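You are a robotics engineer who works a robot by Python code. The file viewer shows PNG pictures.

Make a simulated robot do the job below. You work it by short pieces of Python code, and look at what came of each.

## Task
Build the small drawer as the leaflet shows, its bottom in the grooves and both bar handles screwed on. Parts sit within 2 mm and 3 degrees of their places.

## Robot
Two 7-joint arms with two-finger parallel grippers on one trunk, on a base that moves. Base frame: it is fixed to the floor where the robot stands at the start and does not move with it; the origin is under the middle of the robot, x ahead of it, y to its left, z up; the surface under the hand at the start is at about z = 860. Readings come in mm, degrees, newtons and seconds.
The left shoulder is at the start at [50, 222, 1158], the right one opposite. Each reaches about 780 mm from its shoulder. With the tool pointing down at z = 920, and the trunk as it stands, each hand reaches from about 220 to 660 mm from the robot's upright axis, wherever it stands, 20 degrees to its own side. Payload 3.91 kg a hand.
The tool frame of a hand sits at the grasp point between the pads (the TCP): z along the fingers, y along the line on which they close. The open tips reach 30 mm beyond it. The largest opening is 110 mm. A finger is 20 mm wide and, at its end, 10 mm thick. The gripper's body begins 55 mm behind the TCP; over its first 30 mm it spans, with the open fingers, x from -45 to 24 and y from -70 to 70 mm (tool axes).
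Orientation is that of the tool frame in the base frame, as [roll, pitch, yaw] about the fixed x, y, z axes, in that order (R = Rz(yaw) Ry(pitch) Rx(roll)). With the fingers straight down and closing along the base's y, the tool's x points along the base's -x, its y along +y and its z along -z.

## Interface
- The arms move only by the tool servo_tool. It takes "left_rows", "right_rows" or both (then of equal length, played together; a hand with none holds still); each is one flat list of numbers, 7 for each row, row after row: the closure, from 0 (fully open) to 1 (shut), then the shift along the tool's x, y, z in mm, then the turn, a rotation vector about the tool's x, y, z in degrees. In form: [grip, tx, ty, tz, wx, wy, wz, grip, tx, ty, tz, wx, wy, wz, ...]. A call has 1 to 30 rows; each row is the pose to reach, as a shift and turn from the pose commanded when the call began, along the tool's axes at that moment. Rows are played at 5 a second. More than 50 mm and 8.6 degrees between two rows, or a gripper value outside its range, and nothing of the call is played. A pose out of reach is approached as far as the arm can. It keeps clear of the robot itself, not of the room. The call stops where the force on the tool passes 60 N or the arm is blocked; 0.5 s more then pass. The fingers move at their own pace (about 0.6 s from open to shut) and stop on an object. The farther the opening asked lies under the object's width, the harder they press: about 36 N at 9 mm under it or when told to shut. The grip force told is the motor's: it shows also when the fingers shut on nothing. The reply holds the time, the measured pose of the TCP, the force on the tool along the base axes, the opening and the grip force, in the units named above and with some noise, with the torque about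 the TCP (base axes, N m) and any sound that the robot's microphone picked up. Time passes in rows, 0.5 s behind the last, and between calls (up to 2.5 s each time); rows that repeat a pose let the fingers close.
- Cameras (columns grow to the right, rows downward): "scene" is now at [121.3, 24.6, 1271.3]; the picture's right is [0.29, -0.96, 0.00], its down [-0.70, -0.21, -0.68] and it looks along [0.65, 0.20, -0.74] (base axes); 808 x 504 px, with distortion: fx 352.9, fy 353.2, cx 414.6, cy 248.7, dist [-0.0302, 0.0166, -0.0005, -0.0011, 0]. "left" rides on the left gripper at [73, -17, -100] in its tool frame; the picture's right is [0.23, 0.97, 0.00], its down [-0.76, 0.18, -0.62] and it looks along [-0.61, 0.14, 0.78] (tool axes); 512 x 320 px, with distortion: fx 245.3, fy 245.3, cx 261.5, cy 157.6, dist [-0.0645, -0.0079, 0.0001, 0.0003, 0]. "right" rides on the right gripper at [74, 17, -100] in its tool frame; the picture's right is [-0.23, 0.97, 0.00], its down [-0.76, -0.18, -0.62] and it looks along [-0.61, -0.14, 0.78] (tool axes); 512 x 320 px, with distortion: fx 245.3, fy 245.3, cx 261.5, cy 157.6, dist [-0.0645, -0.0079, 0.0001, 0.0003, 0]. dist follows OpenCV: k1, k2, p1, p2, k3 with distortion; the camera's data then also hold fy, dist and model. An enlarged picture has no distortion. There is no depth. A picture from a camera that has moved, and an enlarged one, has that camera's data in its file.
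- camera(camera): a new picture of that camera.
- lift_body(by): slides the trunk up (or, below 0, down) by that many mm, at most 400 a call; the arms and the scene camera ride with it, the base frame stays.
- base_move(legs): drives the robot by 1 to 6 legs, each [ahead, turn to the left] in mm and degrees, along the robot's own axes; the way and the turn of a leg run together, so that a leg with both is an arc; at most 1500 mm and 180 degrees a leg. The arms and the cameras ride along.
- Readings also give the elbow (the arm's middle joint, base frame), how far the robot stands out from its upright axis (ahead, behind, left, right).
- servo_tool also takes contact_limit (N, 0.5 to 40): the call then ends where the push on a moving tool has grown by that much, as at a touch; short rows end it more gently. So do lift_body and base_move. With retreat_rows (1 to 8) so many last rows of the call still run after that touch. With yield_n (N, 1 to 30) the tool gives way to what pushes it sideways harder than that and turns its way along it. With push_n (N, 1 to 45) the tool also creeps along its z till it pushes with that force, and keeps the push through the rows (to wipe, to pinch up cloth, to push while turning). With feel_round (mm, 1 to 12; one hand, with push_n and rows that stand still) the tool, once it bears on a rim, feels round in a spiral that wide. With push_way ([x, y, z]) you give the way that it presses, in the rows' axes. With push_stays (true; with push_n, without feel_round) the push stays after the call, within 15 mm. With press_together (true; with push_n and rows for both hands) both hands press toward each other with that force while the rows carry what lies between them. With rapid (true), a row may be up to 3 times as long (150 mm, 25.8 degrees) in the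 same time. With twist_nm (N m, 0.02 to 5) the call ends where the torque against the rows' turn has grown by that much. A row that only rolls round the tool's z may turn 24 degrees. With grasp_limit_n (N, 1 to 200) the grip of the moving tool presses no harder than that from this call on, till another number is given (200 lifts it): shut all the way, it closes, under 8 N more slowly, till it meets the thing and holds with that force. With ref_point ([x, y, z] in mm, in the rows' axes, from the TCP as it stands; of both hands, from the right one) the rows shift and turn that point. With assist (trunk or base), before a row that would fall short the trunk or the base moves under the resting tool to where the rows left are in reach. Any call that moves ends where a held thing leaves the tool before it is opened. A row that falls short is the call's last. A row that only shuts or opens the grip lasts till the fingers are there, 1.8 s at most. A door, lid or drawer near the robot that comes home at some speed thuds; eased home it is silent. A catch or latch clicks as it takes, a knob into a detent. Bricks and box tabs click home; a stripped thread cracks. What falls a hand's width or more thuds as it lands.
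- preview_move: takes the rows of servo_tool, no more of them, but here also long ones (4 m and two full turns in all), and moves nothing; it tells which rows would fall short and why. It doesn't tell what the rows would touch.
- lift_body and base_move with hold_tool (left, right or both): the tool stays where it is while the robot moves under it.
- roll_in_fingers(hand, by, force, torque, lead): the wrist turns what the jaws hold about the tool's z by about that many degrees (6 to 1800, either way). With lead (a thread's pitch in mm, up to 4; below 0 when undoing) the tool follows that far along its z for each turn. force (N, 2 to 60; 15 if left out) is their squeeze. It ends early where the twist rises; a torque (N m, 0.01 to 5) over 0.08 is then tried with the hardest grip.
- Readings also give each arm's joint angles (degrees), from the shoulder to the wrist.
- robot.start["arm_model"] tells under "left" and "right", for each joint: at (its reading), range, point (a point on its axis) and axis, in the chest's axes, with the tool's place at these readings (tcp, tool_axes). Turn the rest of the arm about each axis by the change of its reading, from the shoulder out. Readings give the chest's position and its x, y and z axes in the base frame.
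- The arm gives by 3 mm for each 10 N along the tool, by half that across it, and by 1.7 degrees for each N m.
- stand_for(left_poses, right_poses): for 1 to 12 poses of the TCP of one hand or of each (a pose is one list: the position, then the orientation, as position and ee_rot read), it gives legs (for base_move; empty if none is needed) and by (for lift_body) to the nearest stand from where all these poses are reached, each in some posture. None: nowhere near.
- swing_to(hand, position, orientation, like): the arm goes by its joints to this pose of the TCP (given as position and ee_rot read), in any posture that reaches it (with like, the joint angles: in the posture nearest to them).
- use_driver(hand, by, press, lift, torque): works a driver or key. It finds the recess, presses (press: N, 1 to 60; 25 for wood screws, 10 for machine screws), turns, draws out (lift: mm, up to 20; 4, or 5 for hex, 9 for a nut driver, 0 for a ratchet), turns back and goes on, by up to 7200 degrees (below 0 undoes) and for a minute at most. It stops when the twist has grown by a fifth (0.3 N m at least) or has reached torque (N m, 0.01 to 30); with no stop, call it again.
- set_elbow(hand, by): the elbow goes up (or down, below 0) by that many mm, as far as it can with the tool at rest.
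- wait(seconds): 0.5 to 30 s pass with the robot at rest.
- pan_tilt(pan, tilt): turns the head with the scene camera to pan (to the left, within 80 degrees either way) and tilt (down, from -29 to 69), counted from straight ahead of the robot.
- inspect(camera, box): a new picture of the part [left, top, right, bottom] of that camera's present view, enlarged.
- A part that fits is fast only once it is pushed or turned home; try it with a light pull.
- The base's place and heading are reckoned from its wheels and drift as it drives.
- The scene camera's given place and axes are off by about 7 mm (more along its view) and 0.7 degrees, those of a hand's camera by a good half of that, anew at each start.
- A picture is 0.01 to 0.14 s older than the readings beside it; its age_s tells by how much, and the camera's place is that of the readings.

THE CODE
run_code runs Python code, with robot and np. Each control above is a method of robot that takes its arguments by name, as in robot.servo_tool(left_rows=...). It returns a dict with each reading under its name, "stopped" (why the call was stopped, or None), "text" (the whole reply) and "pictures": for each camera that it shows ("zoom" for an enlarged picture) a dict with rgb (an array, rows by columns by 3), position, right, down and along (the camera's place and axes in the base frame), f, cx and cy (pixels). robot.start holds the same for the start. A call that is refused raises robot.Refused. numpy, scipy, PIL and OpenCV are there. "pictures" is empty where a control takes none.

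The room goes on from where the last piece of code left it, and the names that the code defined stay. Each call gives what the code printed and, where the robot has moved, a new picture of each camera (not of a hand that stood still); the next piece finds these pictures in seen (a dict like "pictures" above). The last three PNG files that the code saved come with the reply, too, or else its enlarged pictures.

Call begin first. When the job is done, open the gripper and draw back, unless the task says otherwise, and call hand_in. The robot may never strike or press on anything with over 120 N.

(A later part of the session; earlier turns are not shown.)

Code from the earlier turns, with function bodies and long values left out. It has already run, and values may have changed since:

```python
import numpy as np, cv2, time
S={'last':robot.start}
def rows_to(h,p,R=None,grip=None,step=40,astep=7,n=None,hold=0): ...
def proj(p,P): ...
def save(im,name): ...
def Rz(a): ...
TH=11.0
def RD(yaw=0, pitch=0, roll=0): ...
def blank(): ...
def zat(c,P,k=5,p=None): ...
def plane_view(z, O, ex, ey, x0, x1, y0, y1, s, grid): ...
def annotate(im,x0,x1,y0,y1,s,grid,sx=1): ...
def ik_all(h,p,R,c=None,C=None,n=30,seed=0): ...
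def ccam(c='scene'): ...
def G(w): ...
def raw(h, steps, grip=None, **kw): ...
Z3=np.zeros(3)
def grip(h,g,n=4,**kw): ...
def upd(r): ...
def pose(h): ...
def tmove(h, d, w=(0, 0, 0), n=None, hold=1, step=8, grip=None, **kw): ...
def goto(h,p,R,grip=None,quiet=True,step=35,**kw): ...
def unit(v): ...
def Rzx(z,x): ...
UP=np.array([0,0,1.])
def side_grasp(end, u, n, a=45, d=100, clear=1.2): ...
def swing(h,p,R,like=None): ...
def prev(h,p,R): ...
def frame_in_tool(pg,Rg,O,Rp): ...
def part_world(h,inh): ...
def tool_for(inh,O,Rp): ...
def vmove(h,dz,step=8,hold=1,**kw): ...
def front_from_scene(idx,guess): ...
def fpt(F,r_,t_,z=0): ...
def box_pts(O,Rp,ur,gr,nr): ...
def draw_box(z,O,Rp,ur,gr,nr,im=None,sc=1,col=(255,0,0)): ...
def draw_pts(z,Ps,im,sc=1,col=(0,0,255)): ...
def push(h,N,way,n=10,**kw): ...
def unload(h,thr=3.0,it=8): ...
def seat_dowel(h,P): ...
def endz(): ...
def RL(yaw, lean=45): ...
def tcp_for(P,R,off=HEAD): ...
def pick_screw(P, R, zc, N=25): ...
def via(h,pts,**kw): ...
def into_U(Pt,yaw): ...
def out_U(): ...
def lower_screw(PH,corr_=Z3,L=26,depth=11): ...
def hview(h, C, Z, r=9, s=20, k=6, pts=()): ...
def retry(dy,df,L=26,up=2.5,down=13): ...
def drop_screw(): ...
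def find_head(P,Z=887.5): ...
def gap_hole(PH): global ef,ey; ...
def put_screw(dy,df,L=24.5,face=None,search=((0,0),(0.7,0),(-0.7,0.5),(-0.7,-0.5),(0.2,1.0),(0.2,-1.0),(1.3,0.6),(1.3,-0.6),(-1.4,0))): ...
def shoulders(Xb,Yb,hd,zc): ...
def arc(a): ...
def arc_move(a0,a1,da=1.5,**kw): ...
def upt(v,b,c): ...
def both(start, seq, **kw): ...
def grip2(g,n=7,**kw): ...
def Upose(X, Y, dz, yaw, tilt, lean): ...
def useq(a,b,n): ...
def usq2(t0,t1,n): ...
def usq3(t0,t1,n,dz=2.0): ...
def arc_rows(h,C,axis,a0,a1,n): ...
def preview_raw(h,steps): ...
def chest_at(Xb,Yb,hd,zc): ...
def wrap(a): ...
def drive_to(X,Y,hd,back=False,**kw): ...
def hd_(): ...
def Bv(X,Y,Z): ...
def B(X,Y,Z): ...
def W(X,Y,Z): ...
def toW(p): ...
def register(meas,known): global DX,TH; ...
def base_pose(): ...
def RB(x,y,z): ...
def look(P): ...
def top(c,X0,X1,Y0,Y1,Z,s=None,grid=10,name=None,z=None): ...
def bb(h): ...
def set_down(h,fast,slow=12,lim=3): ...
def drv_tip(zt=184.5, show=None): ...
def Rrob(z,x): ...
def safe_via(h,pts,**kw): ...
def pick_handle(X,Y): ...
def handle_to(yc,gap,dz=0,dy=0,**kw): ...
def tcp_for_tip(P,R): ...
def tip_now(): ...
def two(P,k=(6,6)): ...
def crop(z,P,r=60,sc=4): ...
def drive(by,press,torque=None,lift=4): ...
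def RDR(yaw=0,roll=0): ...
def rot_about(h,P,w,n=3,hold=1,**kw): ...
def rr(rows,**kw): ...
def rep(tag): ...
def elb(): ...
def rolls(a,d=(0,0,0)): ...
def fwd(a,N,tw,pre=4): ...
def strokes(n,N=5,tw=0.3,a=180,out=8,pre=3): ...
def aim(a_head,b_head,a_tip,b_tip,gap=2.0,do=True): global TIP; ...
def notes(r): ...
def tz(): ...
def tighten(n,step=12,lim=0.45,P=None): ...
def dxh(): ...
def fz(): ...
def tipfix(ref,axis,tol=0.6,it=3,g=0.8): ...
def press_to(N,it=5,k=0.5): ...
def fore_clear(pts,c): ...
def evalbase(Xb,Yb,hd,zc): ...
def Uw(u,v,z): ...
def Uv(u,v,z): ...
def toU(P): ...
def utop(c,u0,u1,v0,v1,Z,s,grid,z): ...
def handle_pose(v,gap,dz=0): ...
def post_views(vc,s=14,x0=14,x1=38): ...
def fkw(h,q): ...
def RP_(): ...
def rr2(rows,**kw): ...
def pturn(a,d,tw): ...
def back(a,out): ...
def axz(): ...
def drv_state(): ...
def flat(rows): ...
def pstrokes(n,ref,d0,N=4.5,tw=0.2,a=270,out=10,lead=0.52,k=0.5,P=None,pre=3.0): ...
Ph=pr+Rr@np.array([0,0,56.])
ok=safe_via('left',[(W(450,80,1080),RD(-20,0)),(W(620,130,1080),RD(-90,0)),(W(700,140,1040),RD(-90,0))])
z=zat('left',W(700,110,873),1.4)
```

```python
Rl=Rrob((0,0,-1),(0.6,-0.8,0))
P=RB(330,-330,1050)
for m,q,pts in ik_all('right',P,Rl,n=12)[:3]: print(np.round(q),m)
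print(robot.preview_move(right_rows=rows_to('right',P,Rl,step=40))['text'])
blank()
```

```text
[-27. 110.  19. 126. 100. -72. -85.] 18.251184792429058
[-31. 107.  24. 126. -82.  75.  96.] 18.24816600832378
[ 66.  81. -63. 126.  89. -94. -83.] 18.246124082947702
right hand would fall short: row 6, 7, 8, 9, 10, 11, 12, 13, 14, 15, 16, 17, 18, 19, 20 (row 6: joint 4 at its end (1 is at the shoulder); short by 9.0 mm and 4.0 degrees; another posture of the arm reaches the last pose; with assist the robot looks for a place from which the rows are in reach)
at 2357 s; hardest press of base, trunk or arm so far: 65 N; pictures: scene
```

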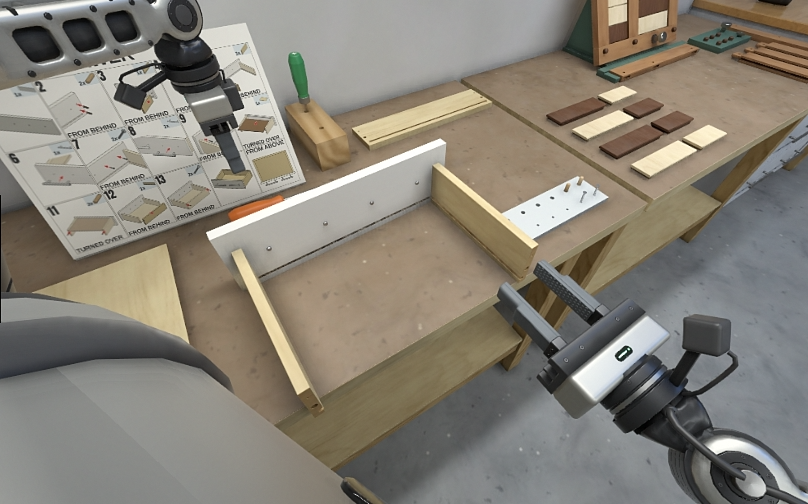

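```python
R1=RDR(20,90); R2=RDR(62,90)
ok=safe_via('right',[(W(220,-120,1020),R1),(W(230,-130,1020),R2)]); bb('right'); elb()
p=ccam('right'); im=cv2.resize(p['rgb'],None,fx=2,fy=2,interpolation=cv2.INTER_CUBIC)
for z in (874,950,1050):
    for rad,col in ((150,(0,255,0)),(200,(255,0,0))):
        pts=[RB(rad*np.cos(a),rad*np.sin(a),z) for a in np.radians(np.arange(-110,111,10))]; draw_pts(p,pts,im,2,col)
save(np.ascontiguousarray(np.rot90(im,-1)),'a.png')
```

```text
t=2361.9 right p=[ 230.1 -129.8 1019.3] z=[0.47 0.88 0.  ] x=[ 0.88 -0.47  0.01] F=[-0.1  0.1  2.2] T=[-0.   -0.02 -0.01] w=45.0 g=0.1 q=[ 56  19 -71  58 -30  89 -11]
   elbow [-100. -151. 1083.] [ 56  19 -71  58 -30  89 -11]
at 2362 s; hardest press of base, trunk or arm so far: 65 N; pictures: scene, right, a.png.png
```

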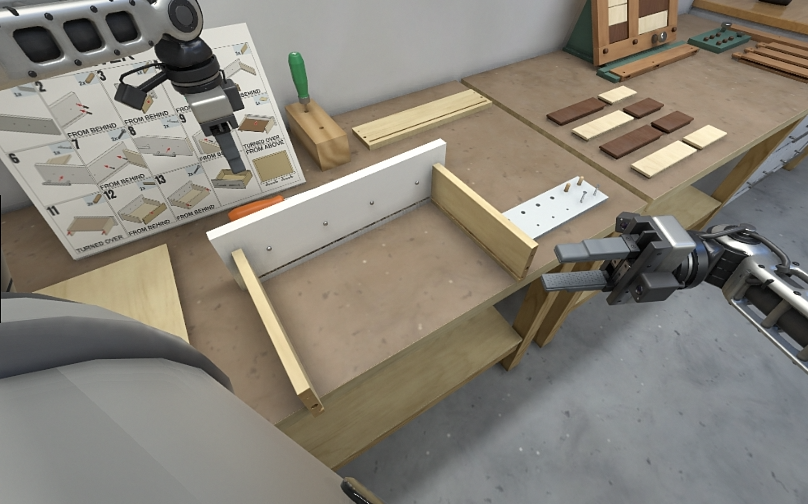

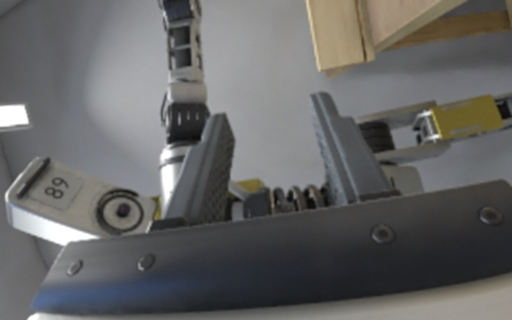

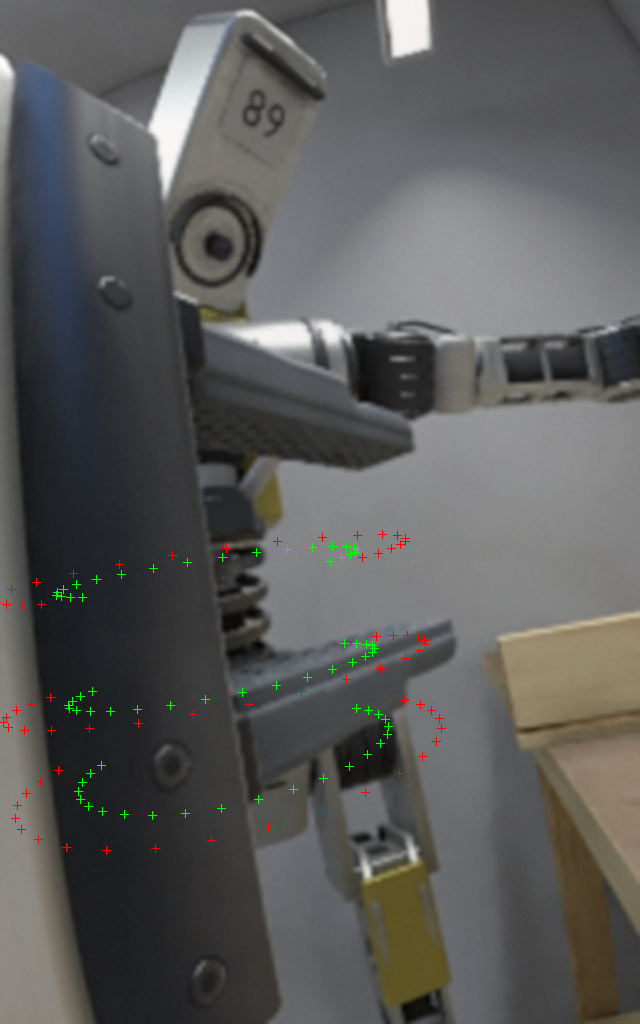

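```python
R2=Rzx(B(0.35,0.80,-0.45),B(0.92,-0.40,0))
R3=Rzx(B(0.05,0.9,-0.42),B(1,-0.05,0))
ok=safe_via('right',[(W(190,-130,1020),R2),(W(120,-150,1020),R3)]); bb('right'); elb()
p=ccam('right'); im=cv2.resize(p['rgb'],None,fx=2,fy=2,interpolation=cv2.INTER_CUBIC)
for z in (874,):
    for rad,col in ((150,(0,255,0)),(200,(255,0,0)),(250,(0,0,255))):
        pts=[RB(rad*np.cos(a),rad*np.sin(a),z) for a in np.radians(np.arange(-110,111,10))]; draw_pts(p,pts,im,2,col)
save(np.ascontiguousarray(np.rot90(im,-1)),'a.png')
```

```text
t=2364.7 right p=[ 119.6 -149.5 1019.1] z=[ 0.05  0.91 -0.42] x=[ 1.   -0.05  0.  ] F=[ 0.   0.  -0.1] T=[ 0.    0.02 -0.01] w=45.0 g=0.0 q=[ 68  28 -79  68 -46 107 -16]
   elbow [-135. -182. 1142.] [ 68  28 -79  68 -46 107 -16]
at 2365 s; hardest press of base, trunk or arm so far: 65 N; pictures: scene, right, a.png.png
```

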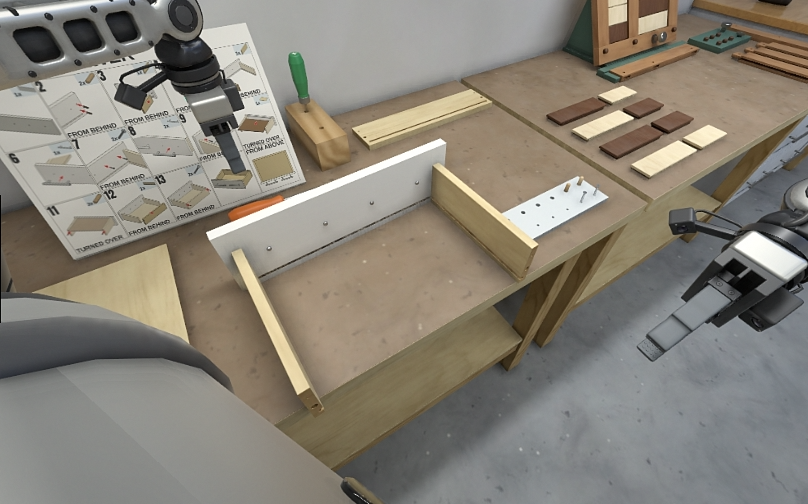

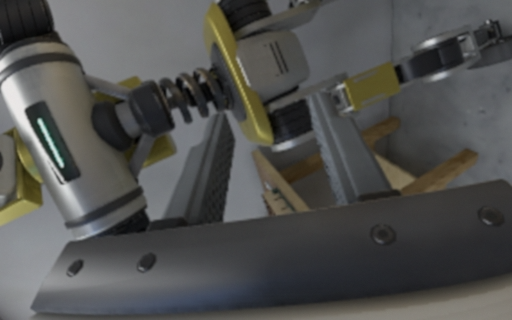

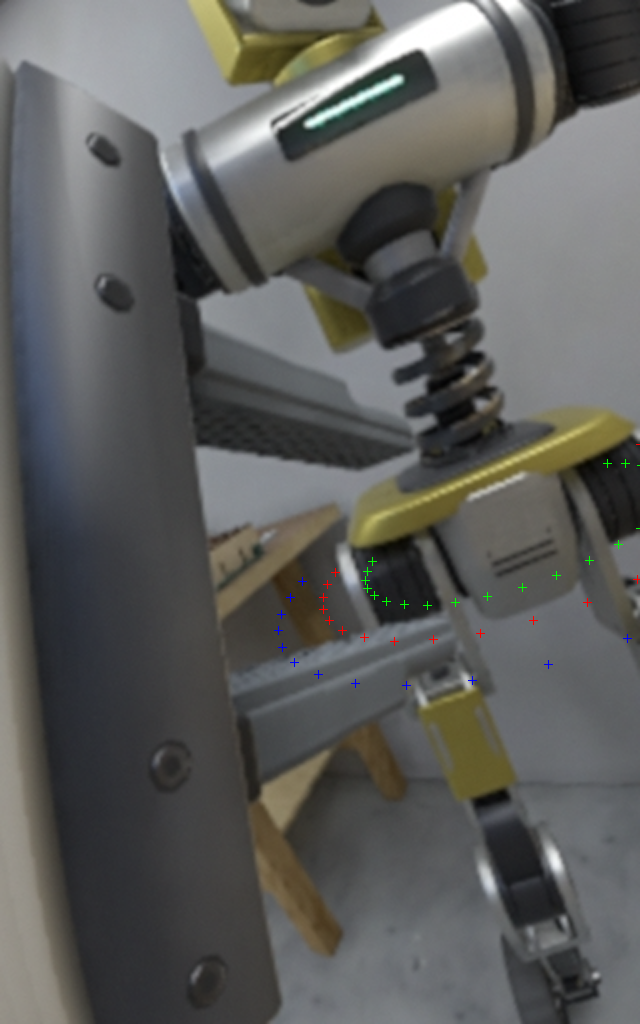

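```python
ok=safe_via('right',[(W(190,-130,1020),R2),(W(220,-120,1020),RDR(20,90)),(W(230,-20,1060),RDR(0,0))]); bb('right'); elb()
p,R=pose('right'); z=zat('scene',p+R@np.array([0,0,-15.]),4)
im=plane_view(z,p+R@np.array([10.,0,0]),R[:,1],R[:,2],-75,75,-75,40,6,10); save(annotate(im,-75,75,-75,40,6,10),'a.png')
```

```text
t=2371.3 right p=[ 229.7  -19.3 1060. ] z=[1. 0. 0.] x=[-0.  0.  1.] F=[ 0.1  0.6 -0.3] T=[-0.01  0.01  0.02] w=45.0 g=0.2 q=[  68   38 -113  131  -55  -39  -68]
   elbow [-187. -178. 1140.] [  68   38 -113  131  -55  -39  -68]
at 2371 s; hardest press of base, trunk or arm so far: 65 N; pictures: scene, right, a.png.png
```

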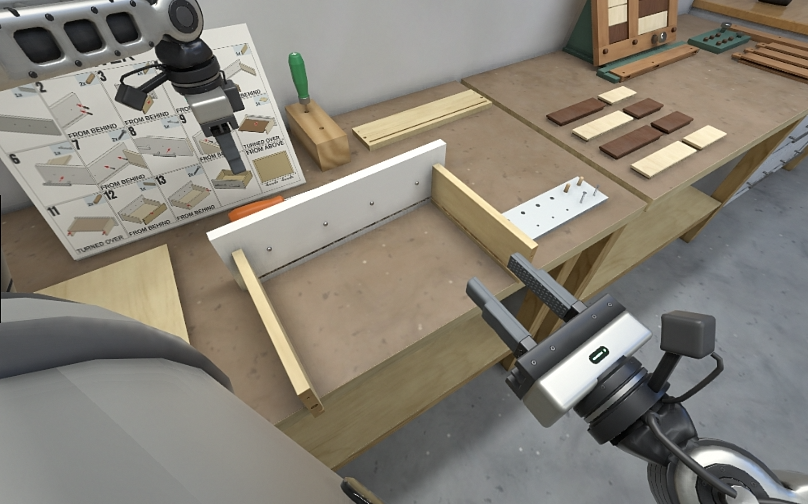

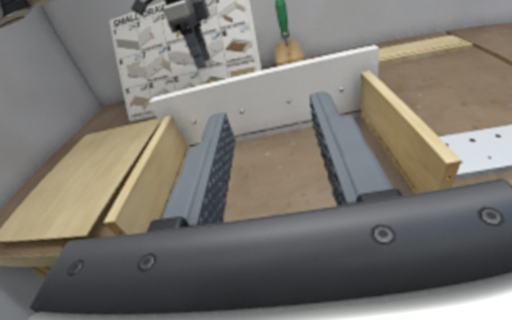

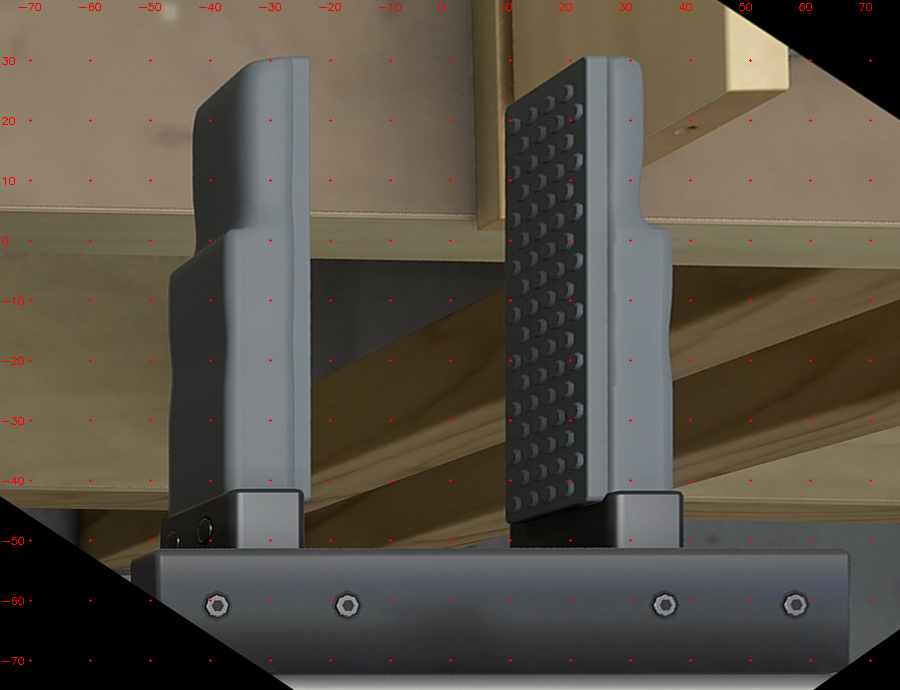

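```python
def pelvis_d(P,c,C):
    q=(np.atleast_2d(P)-c)@C; lo=np.array([-70,-185,-400.]); hi=np.array([70,185,-275.])
    return np.linalg.norm(np.maximum(np.maximum(lo-q,q-hi),0),axis=1)
def arm_clear(pts,tcp,c,C):
    seg=lambda a,b:[a+(b-a)*t for t in np.linspace(0,1,12)]
    return pelvis_d(np.array(seg(pts[3],pts[5])+seg(pts[5],tcp)),c,C).min()-47
def chest_W(Xb,Yb,hd,zc): return W(Xb,Yb,zc),Rz(TH+hd)
def show_ik(h,P,R,base,n=24,k=4):
    c,C=chest_W(*base); s=ik_all(h,P,R,c,C,n=n); s.sort(key=lambda t:t[2][3][2])
    idx=sorted(set(np.linspace(0,len(s)-1,min(k,len(s))).astype(int))) if s else []
    if not s: print('  none')
    for i in idx:
        m,q,pts=s[i]; print('  ',np.round(q).astype(int),'m',int(m),'elbow',toW(pts[3]).round(0),'hip',int(arm_clear(pts,P,c,C)))
for base in [(-60,300,-45,1231),(-60,250,-20,1200),(-40,200,10,1200),(0,150,40,1200)]:
    for roll in (90,-90):
        print(base,roll); show_ik('left',W(340,431,877),RDR(0,roll),base)
blank()
```

```text
(-60, 300, -45, 1231) 90
   [ -50  -22   20  114 -150  -33 -113] m 1 elbow [ -83.  489. 1037.] hip -47
   [-54  -6   8 114  56  44  46] m 12 elbow [ -48.  563. 1040.] hip -14
   [ -53   21  -11  114  -99  -70 -146] m 12 elbow [  57.  644. 1047.] hip 9
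   [ -21   56  -63  114  -70 -114 -142] m 1 elbow [ 259.  628. 1057.] hip 9
(-60, 300, -45, 1231) -90
   [ -50  -22   20  114   30   33 -113] m 1 elbow [ -83.  489. 1037.] hip -47
   [ -51  -20   18  114   35   34 -117] m 3 elbow [ -80.  501. 1037.] hip -42
   [ -54   -3    6  114 -120  -47   44] m 11 elbow [ -39.  575. 1041.] hip -6
   [ -22   55  -61  114  -71 -113   38] m 2 elbow [ 255.  631. 1057.] hip 9
(-60, 250, -20, 1200) 90
   [ -41  -11   11  118 -163  -15 -107] m 1 elbow [-123.  453.  967.] hip -32
   [-43   1   3 118  54  22  41] m 23 elbow [-112.  512.  969.] hip 2
   [-43   8  -1 118  66  29  32] m 22 elbow [-98. 545. 971.] hip 16
   [  -7   59  -64  118  -74  -88 -152] m 20 elbow [ 135.  676. 1029.] hip 39
(-60, 250, -20, 1200) -90
   [ -41  -11   11  118   17   15 -107] m 11 elbow [-123.  453.  967.] hip -32
   [-39 -19  17 118 -22  15 -73] m 3 elbow [-123.  410.  969.] hip -44
   [-38 -22  19 118 -31  16 -64] m 1 elbow [-121.  397.  970.] hip -46
   [ 10  61 -84 118 -68 -97  31] m 18 elbow [ 176.  667. 1041.] hip 39
(-40, 200, 10, 1200) 90
   [-24   3  -7 110 157  -5 -68] m 6 elbow [-135.  421.  921.] hip -15
   [ -22   15  -17  110 -109  -12 -153] m 19 elbow [-130.  483.  925.] hip 18
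   [-24 -19   9 110  93 -25 -18] m 4 elbow [-110.  319.  934.] hip -47
   [  62   40 -133  110  126   91   41] m 13 elbow [ 142.  639. 1077.] hip 110
(-40, 200, 10, 1200) -90
   [-24   3  -8 110 -18   5 -72] m 26 elbow [-135.  423.  921.] hip -14
   [-24   5  -9 110  10   5 -99] m 28 elbow [-135.  434.  921.] hip -8
   [ -21   17  -19  110   75   15 -156] m 16 elbow [-128.  494.  926.] hip 23
   [  62   40 -132  110  -54  -90   40] m 14 elbow [ 138.  640. 1075.] hip 110
(0, 150, 40, 1200) 90
   [ -7   4 -24  97  95 -16  -4] m 27 elbow [-126.  351.  903.] hip -16
   [  3  19 -42  97  40   4  65] m 41 elbow [-136.  434.  915.] hip 49
   [-12 -22   0  97  75 -43  -9] m 1 elbow [-64. 244. 925.] hip -47
   [  65   25 -128   97  118   63   46] m 19 elbow [  13.  595. 1071.] hip 178
(0, 150, 40, 1200) -90
   [ -4  10 -30  97 107  -9 170] m 2 elbow [-134.  384.  905.] hip 11
   [  1  16 -38  97 -14   3 -63] m 39 elbow [-136.  419.  911.] hip 38
   [  2  18 -40  97  23   3 -98] m 40 elbow [-136.  428.  913.] hip 45
   [  65   25 -127   97  118   63 -134] m 19 elbow [  12.  595. 1071.] hip 178
at 2371 s; hardest press of base, trunk or arm so far: 65 N; pictures: none, as the robot has not moved
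```

```python
for base in [(-60,150,60,1235),(-80,200,45,1235),(-80,120,45,1235),(-40,60,75,1235),(-80,250,30,1235)]:
    for roll in (90,-90):
        print(base,roll); show_ik('right',W(330,431,877),RDR(0,roll),base,k=4)
print('left'); 
for base in [(0,100,55,1235),(0,60,70,1235)]:
    print(base); show_ik('left',W(330,431,877),RDR(0,-90),base,k=4)
blank()
```

```text
(-60, 150, 60, 1235) 90
   [  8  -5 -33  71 -89 -93  10] m 18 elbow [156. 151. 945.] hip -8
   [   2  -22   -8   71 -115  -75   14] m 1 elbow [ 73. 163. 960.] hip -39
   [   2  -22   -8   71 -116  -75   14] m 1 elbow [ 73. 163. 961.] hip -39
   [  21    8  -59   71  -62 -111   14] m 4 elbow [234. 171. 961.] hip 65
(-60, 150, 60, 1235) -90
   [  8  -4 -34  71  92  94  10] m 18 elbow [158. 151. 945.] hip -7
   [  17    5  -52   71  -70 -106 -168] m 3 elbow [214. 162. 953.] hip 43
   [  2 -21  -9  71  66  76  13] m 2 elbow [ 77. 161. 959.] hip -38
   [  23    9  -64   71  -58 -113 -164] m 1 elbow [245. 177. 966.] hip 77
(-80, 200, 45, 1235) 90
   [  8  -6 -41  70 -90 -86  10] m 16 elbow [120. 151. 946.] hip -9
   [   0  -22  -16   70 -117  -68   14] m 1 elbow [ 42. 173. 961.] hip -46
   [   0  -22  -16   70   63   68 -166] m 1 elbow [ 42. 173. 961.] hip -45
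   [  26    5  -72   70  -58 -107   16] m 8 elbow [214. 167. 969.] hip 77
(-80, 200, 45, 1235) -90
   [  7  -8 -37  70  87  84  10] m 14 elbow [109. 152. 946.] hip -16
   [  2 -16 -25  70  73  74  12] m 6 elbow [ 68. 162. 952.] hip -39
   [  0 -21 -17  70  64  69  14] m 1 elbow [ 45. 171. 960.] hip -47
   [  33    7  -83   70  -47 -113 -160] m 2 elbow [238. 182. 985.] hip 107
(-80, 120, 45, 1235) 90
   [ 24 -18 -40  41 -88 -88  19] m 4 elbow [128. 165. 988.] hip 65
   [  22  -22  -29   41 -100  -83   19] m 1 elbow [110. 166. 989.] hip 54
   [  22  -22  -30   41   80   83 -161] m 1 elbow [110. 167. 989.] hip 54
   [  37  -11  -76   41  -48 -101   24] m 12 elbow [ 184.  177. 1007.] hip 116
(-80, 120, 45, 1235) -90
   [  24  -19  -39   41  -89  -87 -161] m 4 elbow [126. 165. 988.] hip 63
   [  22  -22  -29   41 -100  -83 -161] m 1 elbow [110. 166. 989.] hip 54
   [ 22 -22 -30  41  81  83  19] m 1 elbow [110. 167. 989.] hip 54
   [  43  -10  -91   41  -31 -105 -151] m 9 elbow [ 200.  189. 1023.] hip 140
(-40, 60, 75, 1235) 90
   [ 16  -5 -24  61 -86 -99  12] m 16 elbow [182. 156. 956.] hip 33
   [  13  -21    4   61 -114  -82   15] m 1 elbow [107. 159. 969.] hip 17
   [  13  -22    5   61   65   81 -165] m 1 elbow [105. 160. 970.] hip 17
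   [  14  -22    6   61   64   81 -165] m 1 elbow [104. 160. 970.] hip 17
(-40, 60, 75, 1235) -90
   [ 16  -4 -25  61  95  99  12] m 15 elbow [183. 157. 956.] hip 34
   [  21    3  -40   61  -69 -108 -166] m 6 elbow [223. 168. 963.] hip 63
   [ 13 -20   3  61  67  83  15] m 2 elbow [112. 158. 967.] hip 17
   [  25    7  -50   61  -58 -113 -163] m 1 elbow [245. 179. 972.] hip 86
(-80, 250, 30, 1235) 90
   [  7  -8 -48  70 -92 -79  10] m 14 elbow [ 87. 156. 946.] hip -19
   [  -4  -22  -26   70 -119  -62   15] m 1 elbow [ 15. 185. 961.] hip -46
   [  -4  -22  -25   70   61   62 -165] m 1 elbow [ 14. 186. 962.] hip -46
   [  29    2  -84   70  -56 -103   17] m 11 elbow [195. 165. 975.] hip 82
(-80, 250, 30, 1235) -90
   [  8  -8 -50  70  89  80  10] m 15 elbow [ 92. 155. 946.] hip -15
   [   1  -15  -37   70 -105  -70 -169] m 3 elbow [ 48. 167. 950.] hip -47
   [  -4  -22  -25   70 -119  -62 -165] m 1 elbow [ 14. 186. 962.] hip -46
   [  33    2  -91   70  -49 -107 -160] m 8 elbow [211. 173. 986.] hip 101
left
(0, 100, 55, 1235)
   [  6  -2 -27  75 -72  29 -19] m 21 elbow [-109.  299.  942.] hip -11
   [ 18  12 -53  75 -16  16 -53] m 34 elbow [-132.  378.  958.] hip 69
   [ 22  14 -59  74   6  15 -70] m 37 elbow [-132.  397.  967.] hip 88
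   [  45   19  -98   74 -102  -33   66] m 41 elbow [-101.  478. 1030.] hip 170
(0, 60, 70, 1235)
   [ 20 -15 -26  50 -77  42 -23] m 7 elbow [-71. 259. 973.] hip 46
   [ 33  -2 -64  50 162 -28 134] m 1 elbow [-106.  330.  990.] hip 103
   [ 43   0 -87  50  25  28 -69] m 23 elbow [-104.  367. 1017.] hip 145
   [  54   -2 -112   50 -117  -37   96] m 21 elbow [ -85.  395. 1054.] hip 188
at 2371 s; hardest press of base, trunk or arm so far: 65 N; pictures: none, as the robot has not moved
```

```python
def RLV(yaw,roll,pitch=0):
    # level hand in the robot frame; roll +90: camera to the right
    a=np.radians(yaw); return Rzx(Rz(TH+hd_())@np.array([np.cos(a)*np.cos(np.radians(pitch)),np.sin(a)*np.cos(np.radians(pitch)),-np.sin(np.radians(pitch))]),UP)@Rz(roll)
for base in [(-20,90,65,1235)]:
    for X in (290,335,365): print(X); show_ik('right',W(X,431,877),RDR(0,90),base,k=3)
for base in [(0,-310,64,1231),(0,-310,64,1150),(-20,-330,70,1180)]:
    for X in (71,325):
        print(base,X); show_ik('left',W(X,13,874),RDR(0,-90),base,k=3)
ok=safe_via('right',[(RB(430,-120,1080),RLV(25,45)),(RB(470,-180,1080),RLV(0,90))]); bb('right'); elb()
ok=safe_via('left',[(W(620,140,1080),RD(-90,0)),(RB(400,230,1090),Rrob((0.5,-0.2,-0.84),(0.2,1,0))),(RB(470,170,1100),RLV(-20,-90))]); bb('left'); print(toW(np.array(S['st']['left_elbow'])),S['st']['stands out'])
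blank()
```

```text
290
   [  16  -15  -34   55  -90 -102   14] m 7 elbow [161. 163. 966.] hip 25
   [  12  -22  -20   55 -105  -94   15] m 1 elbow [128. 160. 972.] hip 9
   [  12  -22  -20   54   75   95 -165] m 1 elbow [128. 160. 972.] hip 9
335
   [ 16 -11 -32  58 -88 -98  13] m 12 elbow [185. 157. 961.] hip 30
   [  12  -22  -10   58 -111  -86   15] m 1 elbow [130. 158. 970.] hip 9
   [  12  -22  -10   58   69   86 -165] m 1 elbow [130. 158. 970.] hip 9
365
   [ 17  -8 -30  59 -87 -95  13] m 15 elbow [200. 155. 959.] hip 35
   [  13  -22   -4   59 -114  -80   15] m 1 elbow [134. 161. 970.] hip 13
   [  27    3  -57   59  -59 -110   17] m 5 elbow [263. 174. 975.] hip 84
(0, -310, 64, 1231) 71
   [-19 -14  18 101 -96  84 -11] m 8 elbow [-149. -264.  950.] hip -47
   [169 142 145 101 148 -34 142] m 1 elbow [-348. -118.  991.] hip 100
   [  58   46 -131  101   70   54 -111] m 16 elbow [-282.   81. 1103.] hip 132
(0, -310, 64, 1231) 325
   [ 11  -5 -37  68 111 -29 159] m 12 elbow [-112. -118.  944.] hip 5
   [ 23   6 -61  68 163 -18 129] m 1 elbow [-133.  -50.  961.] hip 69
   [  48    9 -103   68 -107  -31   73] m 32 elbow [-108.   40. 1028.] hip 170
(0, -310, 64, 1150) 71
   [-20 -16  16 118 -99  86   4] m 6 elbow [-144. -275.  874.] hip -47
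   [ -8  50 -37 118 153 -21 146] m 10 elbow [-381.  -83.  948.] hip 116
   [  69   55 -133  118   74   46 -115] m 14 elbow [-316.   85. 1073.] hip 132
(0, -310, 64, 1150) 325
   [   9   -6  -34   86 -101   30   13] m 17 elbow [-115. -130.  861.] hip -6
   [ 30  13 -67  86 162  -3 140] m 1 elbow [-152.   -8.  899.] hip 113
   [  64   13 -113   86  104   35 -125] m 34 elbow [-105.   89. 1016.] hip 223
(-20, -330, 70, 1180) 71
   [ -11  -20   14  105 -106   88   -1] m 3 elbow [-134. -274.  900.] hip -47
   [  9  42 -51 105 153 -25 148] m 10 elbow [-373.  -98.  954.] hip 129
   [  64   44 -125  105   69   42 -105] m 22 elbow [-327.   46. 1072.] hip 172
(-20, -330, 70, 1180) 325
   [ 15 -15 -31  66 -91  36  -5] m 7 elbow [ -99. -153.  909.] hip 22
   [ 39   2 -78  66  14  14 -65] m 25 elbow [-140.  -29.  952.] hip 133
   [  60    1 -111   66   82   31 -103] m 23 elbow [-112.   26. 1023.] hip 214
t=2375.6 right p=[  85.6 -259.5 1080.5] z=[ 0.44 -0.9   0.  ] x=[-0.9  -0.44  0.  ] F=[ 0.1 -0.2  0.5] T=[ 0.    0.   -0.02] w=45.0 g=0.1 q=[ 49  54 -83 130 -36 -76   5]
   elbow [-281. -129. 1117.] [ 49  54 -83 130 -36 -76   5]
t=2382.5 left p=[ 401.5 -108.8 1099.9] z=[ 0.11 -0.99  0.  ] x=[ 0.99  0.11 -0.  ] F=[-0.3  0.6 -0.3] T=[0.   0.   0.05] w=44.1 g=0.0 q=[ 32  63 -58 130 -34 -42   3]
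[ 535.22  324.14 1118.6 ] [504.0, 293.0, 546.0, 513.0]
at 2383 s; hardest press of base, trunk or arm so far: 65 N; pictures: scene, right, left
```

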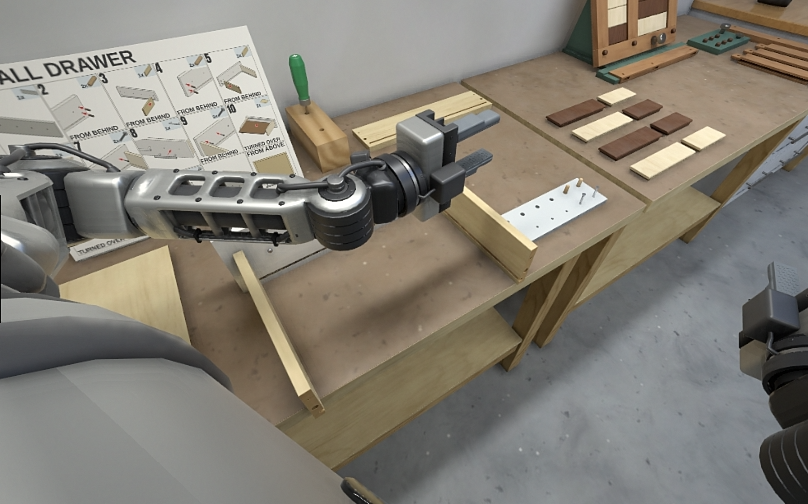

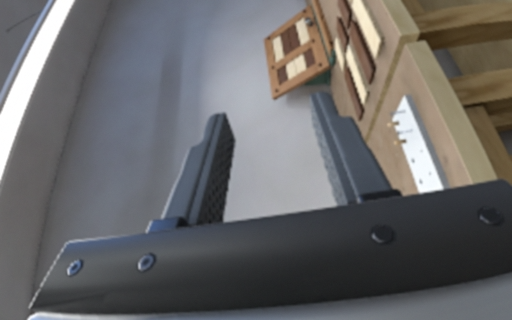

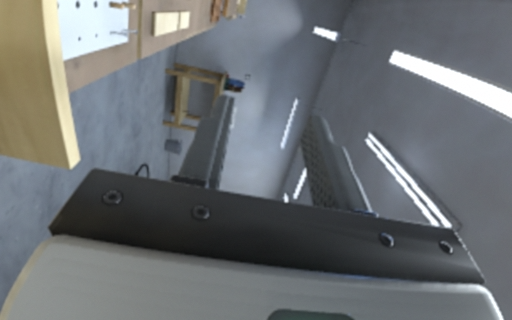

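```python
im=top('scene',280,600,-230,250,950,s=2,grid=20); save(im,'b.png')
r=upd(robot.pan_tilt(pan=-50,tilt=25)); p=ccam('scene'); im=p['rgb'].copy()
for X in (-600,-400,-200,0):
    for Y in range(-1200,1,200):
        P=W(X,Y,0)
        if (P-p['position'])@p['along']>200:
            u=proj(p,P); 
            if 0<u[0]<800 and 0<u[1]<500: cv2.putText(im,f'{X},{Y}',(int(u[0]),int(u[1])),0,0.3,(255,0,0),1); cv2.circle(im,(int(u[0]),int(u[1])),2,(255,0,0),-1)
save(im,'a.png')
```

```text
at 2384 s; hardest press of base, trunk or arm so far: 65 N; pictures: scene, b.png.png, a.png.png
```

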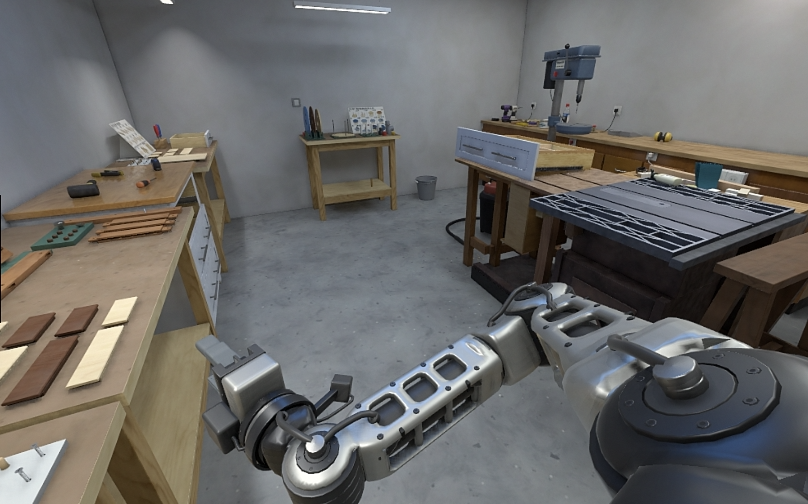

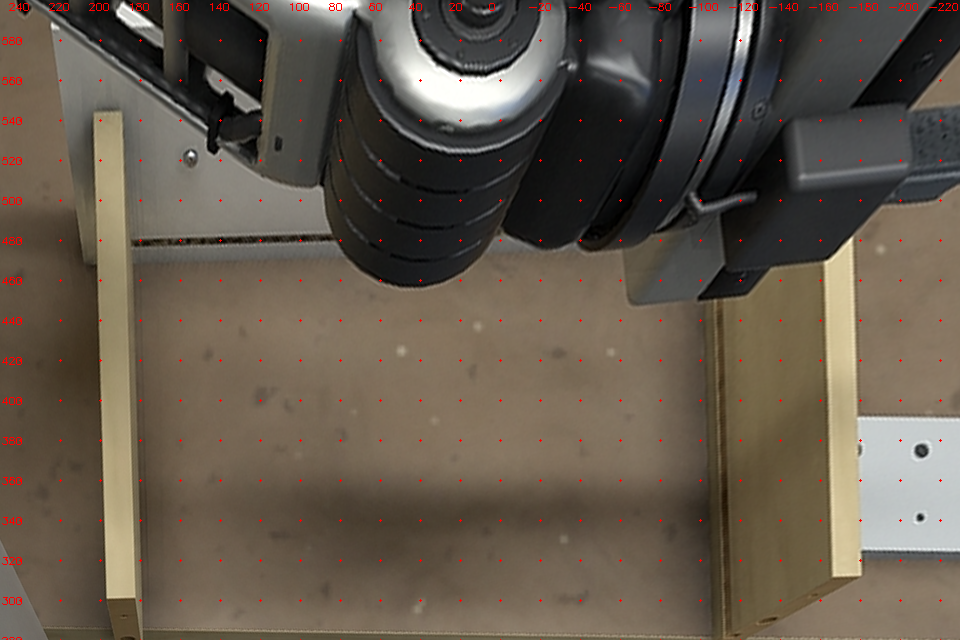

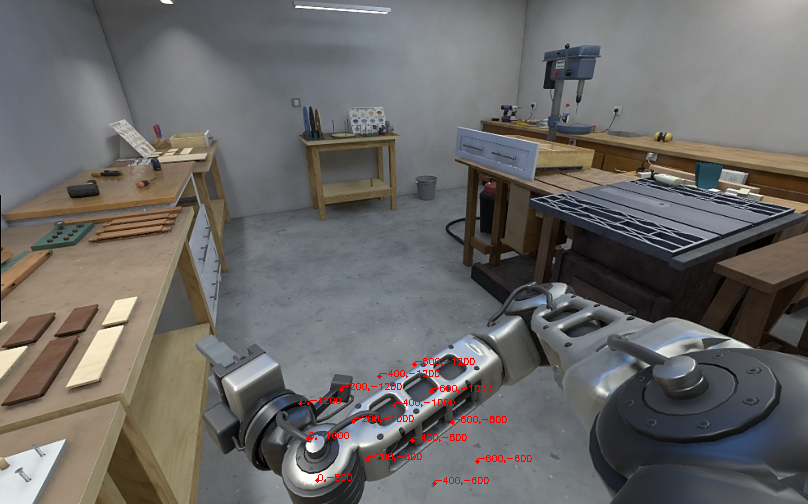

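```python
r=upd(robot.pan_tilt(pan=0,tilt=50))
x,y,h=base_pose(); a=np.degrees(np.arctan2(90-y,-20-x)); d=np.hypot(90-y,-20-x); print(a,d)
r=upd(robot.base_move(legs=[[0,float(a-h)],[float(d),0],[0,float(65-a)]])); notes(r); print(np.round(base_pose(),1),S['st']['chest position'])
look(W(430,300,870))
im=top('scene',280,760,100,620,878.5,s=1.6,grid=20); save(im,'b.png')
```

```text
-112.6393124600194 162.81425992259682
[-16.2  97.1  60.9] [-32.6, 86.1, 1241.0]
at 2399 s; hardest press of base, trunk or arm so far: 65 N; pictures: scene, right, left, b.png.png
```

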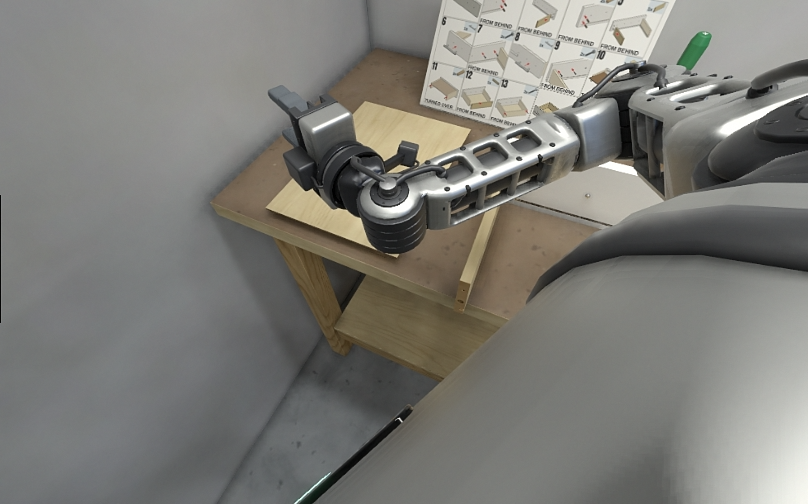

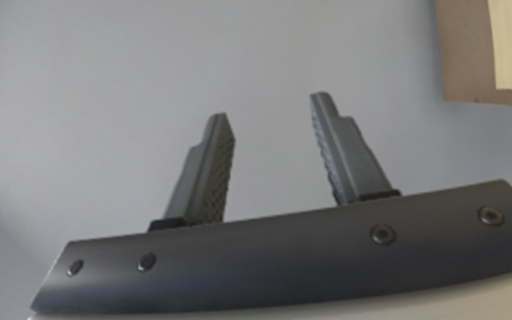

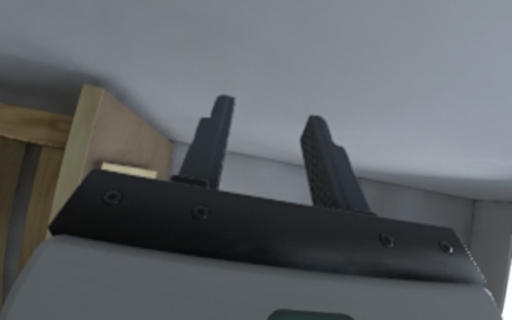

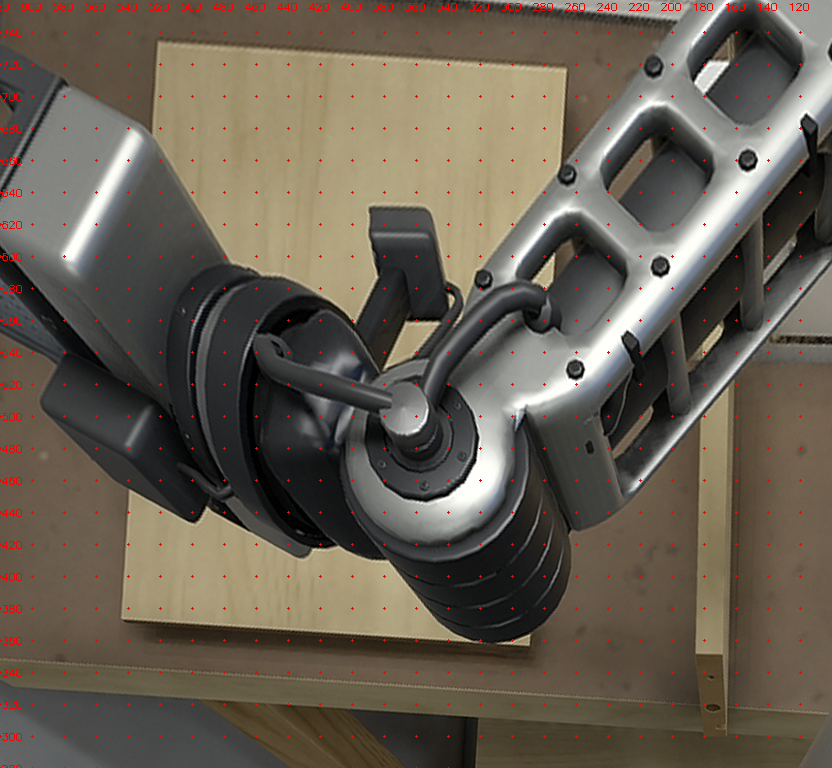

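```python
im=top('scene',280,340,150,215,950,s=6,grid=5); save(im,'a.png')
register([W(373,544,878.5),W(357,289,878.5),W(734,521,878.5),W(717,266,878.5)],[(345,558),(345,304),(705,558),(705,304)])
print(np.round(base_pose(),1))
im=top('scene',280,400,150,620,878.5,s=2,grid=20); save(im,'b.png')
im=top('scene',280,340,160,225,950,s=6,grid=5); save(im,'c.png')
```

```text
TH 7.23 DX [-4.6   2.63  0.  ] res [[-0.8, 0.7], [-0.4, -0.8], [0.9, 0.8], [0.3, -0.7]]
[-15.6  87.8  64.5]
at 2399 s; hardest press of base, trunk or arm so far: 65 N; pictures: a.png.png, b.png.png, c.png.png
```

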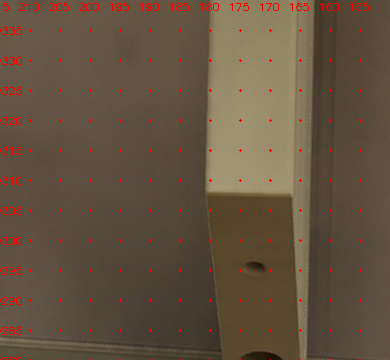

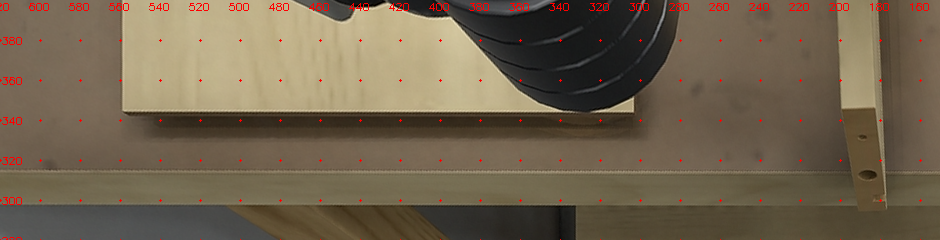

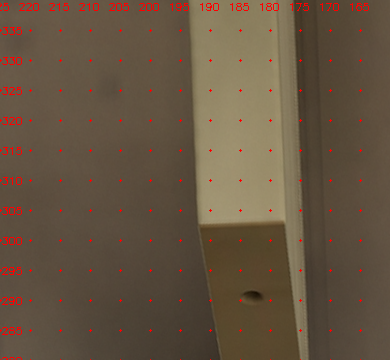

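```python
RPK=RDR(0,90)
grip('right',G(20),n=3)
ok=safe_via('right',[(W(310,431,1080),RDR(30,90)),(W(280,431,1040),RPK)]); elb()
if ok: ok=safe_via('right',[(W(275,431,950),RPK)]); elb()
if ok: ok=safe_via('right',[(W(275,431,882),RPK)]); elb(); bb('right')
p=ccam('right'); save(np.ascontiguousarray(np.rot90(cv2.resize(p['rgb'],None,fx=1.6,fy=1.6,interpolation=cv2.INTER_CUBIC),-1)),'a.png')
```

```text
! the right forearm leant on something, up to 30 N
   elbow [213. 175. 979.] [  24   -7  -50   86  -84 -116  -18]
NOT DONE: right hand would fall short: row 3, 4 (row 3: the arm would meet the robot's body; short by 23.0 mm and 0.0 degrees; the last pose is in reach with the trunk moved by -100.0 mm; with assist the robot looks for a place from which the rows are in reach)
   elbow [213. 175. 979.] [  24   -7  -50   86  -84 -116  -18]
at 2402 s; hardest press of base, trunk or arm so far: 65 N; pictures: scene, right, a.png.png
```

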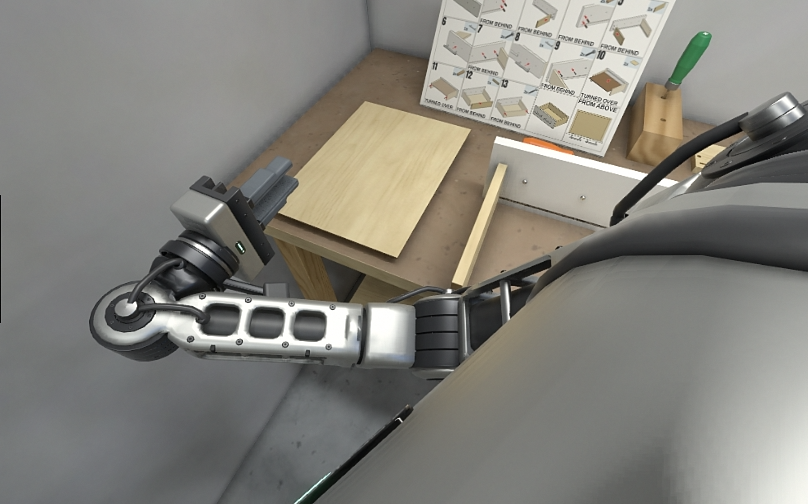

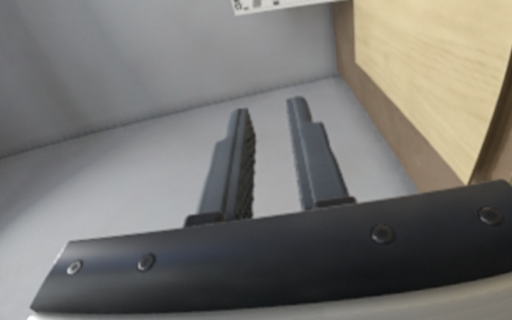

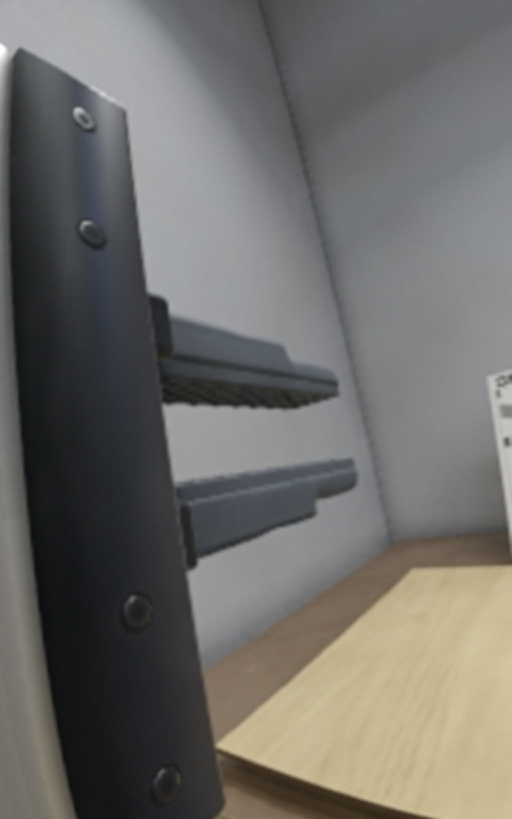

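```python
p,R=pose('right'); wr=p-R[:,2]*134
r=rot_about('right',wr,UP*35,n=5); bb('right'); elb(); blank()
```

```text
t=2404.0 right p=[ 255.6  506.2 1040.4] z=[ 0.82  0.58 -0.  ] x=[ 0.58 -0.82 -0.01] F=[ 0.  -0.6 -0.1] T=[ 0.02 -0.    0.  ] w=19.7 g=0.0 q=[ 21  -1 -52  95 -72 -85 -18]
   elbow [235. 150. 966.] [ 21  -1 -52  95 -72 -85 -18]
at 2404 s; hardest press of base, trunk or arm so far: 65 N; pictures: scene, right
```

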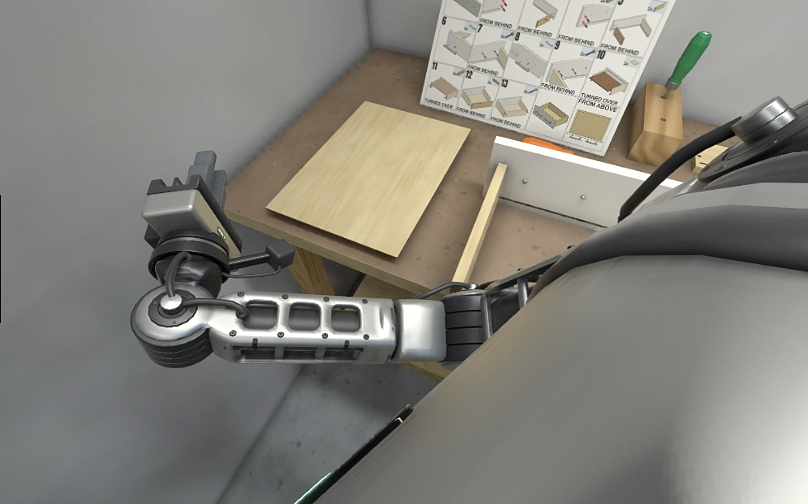

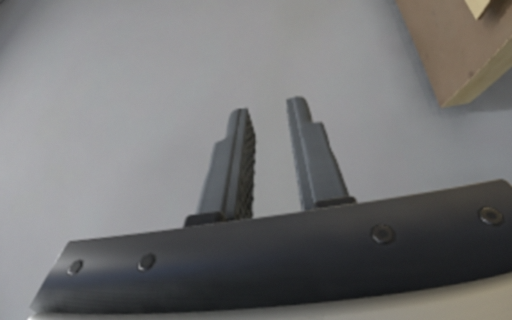

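```python
base=(*base_pose(),S['st']['chest position'][2]); print(base)
for yaw,Y in ((15,400),(20,400)):
    for X in (290,360):
        print(yaw,X); show_ik('right',W(X,Y+(X-360)*np.tan(np.radians(yaw)),877),RDR(yaw,90),base,k=3)
RPK=RDR(17,90)
for P in (W(285,400,1000),W(285,385,880)):
    print(robot.preview_move(right_rows=rows_to('right',P,RPK,step=30))['text'])
blank()
```

```text
(np.float64(-15.566386469189688), np.float64(87.82856073143583), np.float64(64.46694185140996), 1240.5)
15 290
   [ -1  -4 -40  79 -94 -90   9] m 19 elbow [181.  61. 944.] hip -43
   [ -11  -22  -16   79 -120  -70   16] m 1 elbow [ 88.  59. 968.] hip -47
   [ -11  -22  -16   79 -120  -70   16] m 1 elbow [ 87.  59. 968.] hip -47
15 360
   [  4   1 -35  78 -88 -84  10] m 24 elbow [217.  73. 945.] hip -11
   [  -4  -22   -5   78   59   60 -164] m 1 elbow [106.  85. 964.] hip -47
   [  27   17  -75   78  -51 -110   20] m 4 elbow [327. 129. 984.] hip 106
20 290
   [ -4  -1 -41  83 -94 -86   9] m 22 elbow [188.  39. 943.] hip -44
   [ -15  -22  -15   83 -124  -63   17] m 1 elbow [ 80.  38. 971.] hip -47
   [ -15  -22  -15   83   56   62 -162] m 1 elbow [ 78.  39. 971.] hip -47
20 360
   [  2   4 -35  81 -88 -79   9] m 26 elbow [224.  57. 943.] hip -6
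   [  -7  -22   -4   81   56   53 -162] m 1 elbow [100.  72. 964.] hip -47
   [  27   20  -78   81  -51 -108   20] m 7 elbow [341. 121. 988.] hip 110
every row is in reach
every row is in reach
at 2404 s; hardest press of base, trunk or arm so far: 65 N; pictures: scene
```

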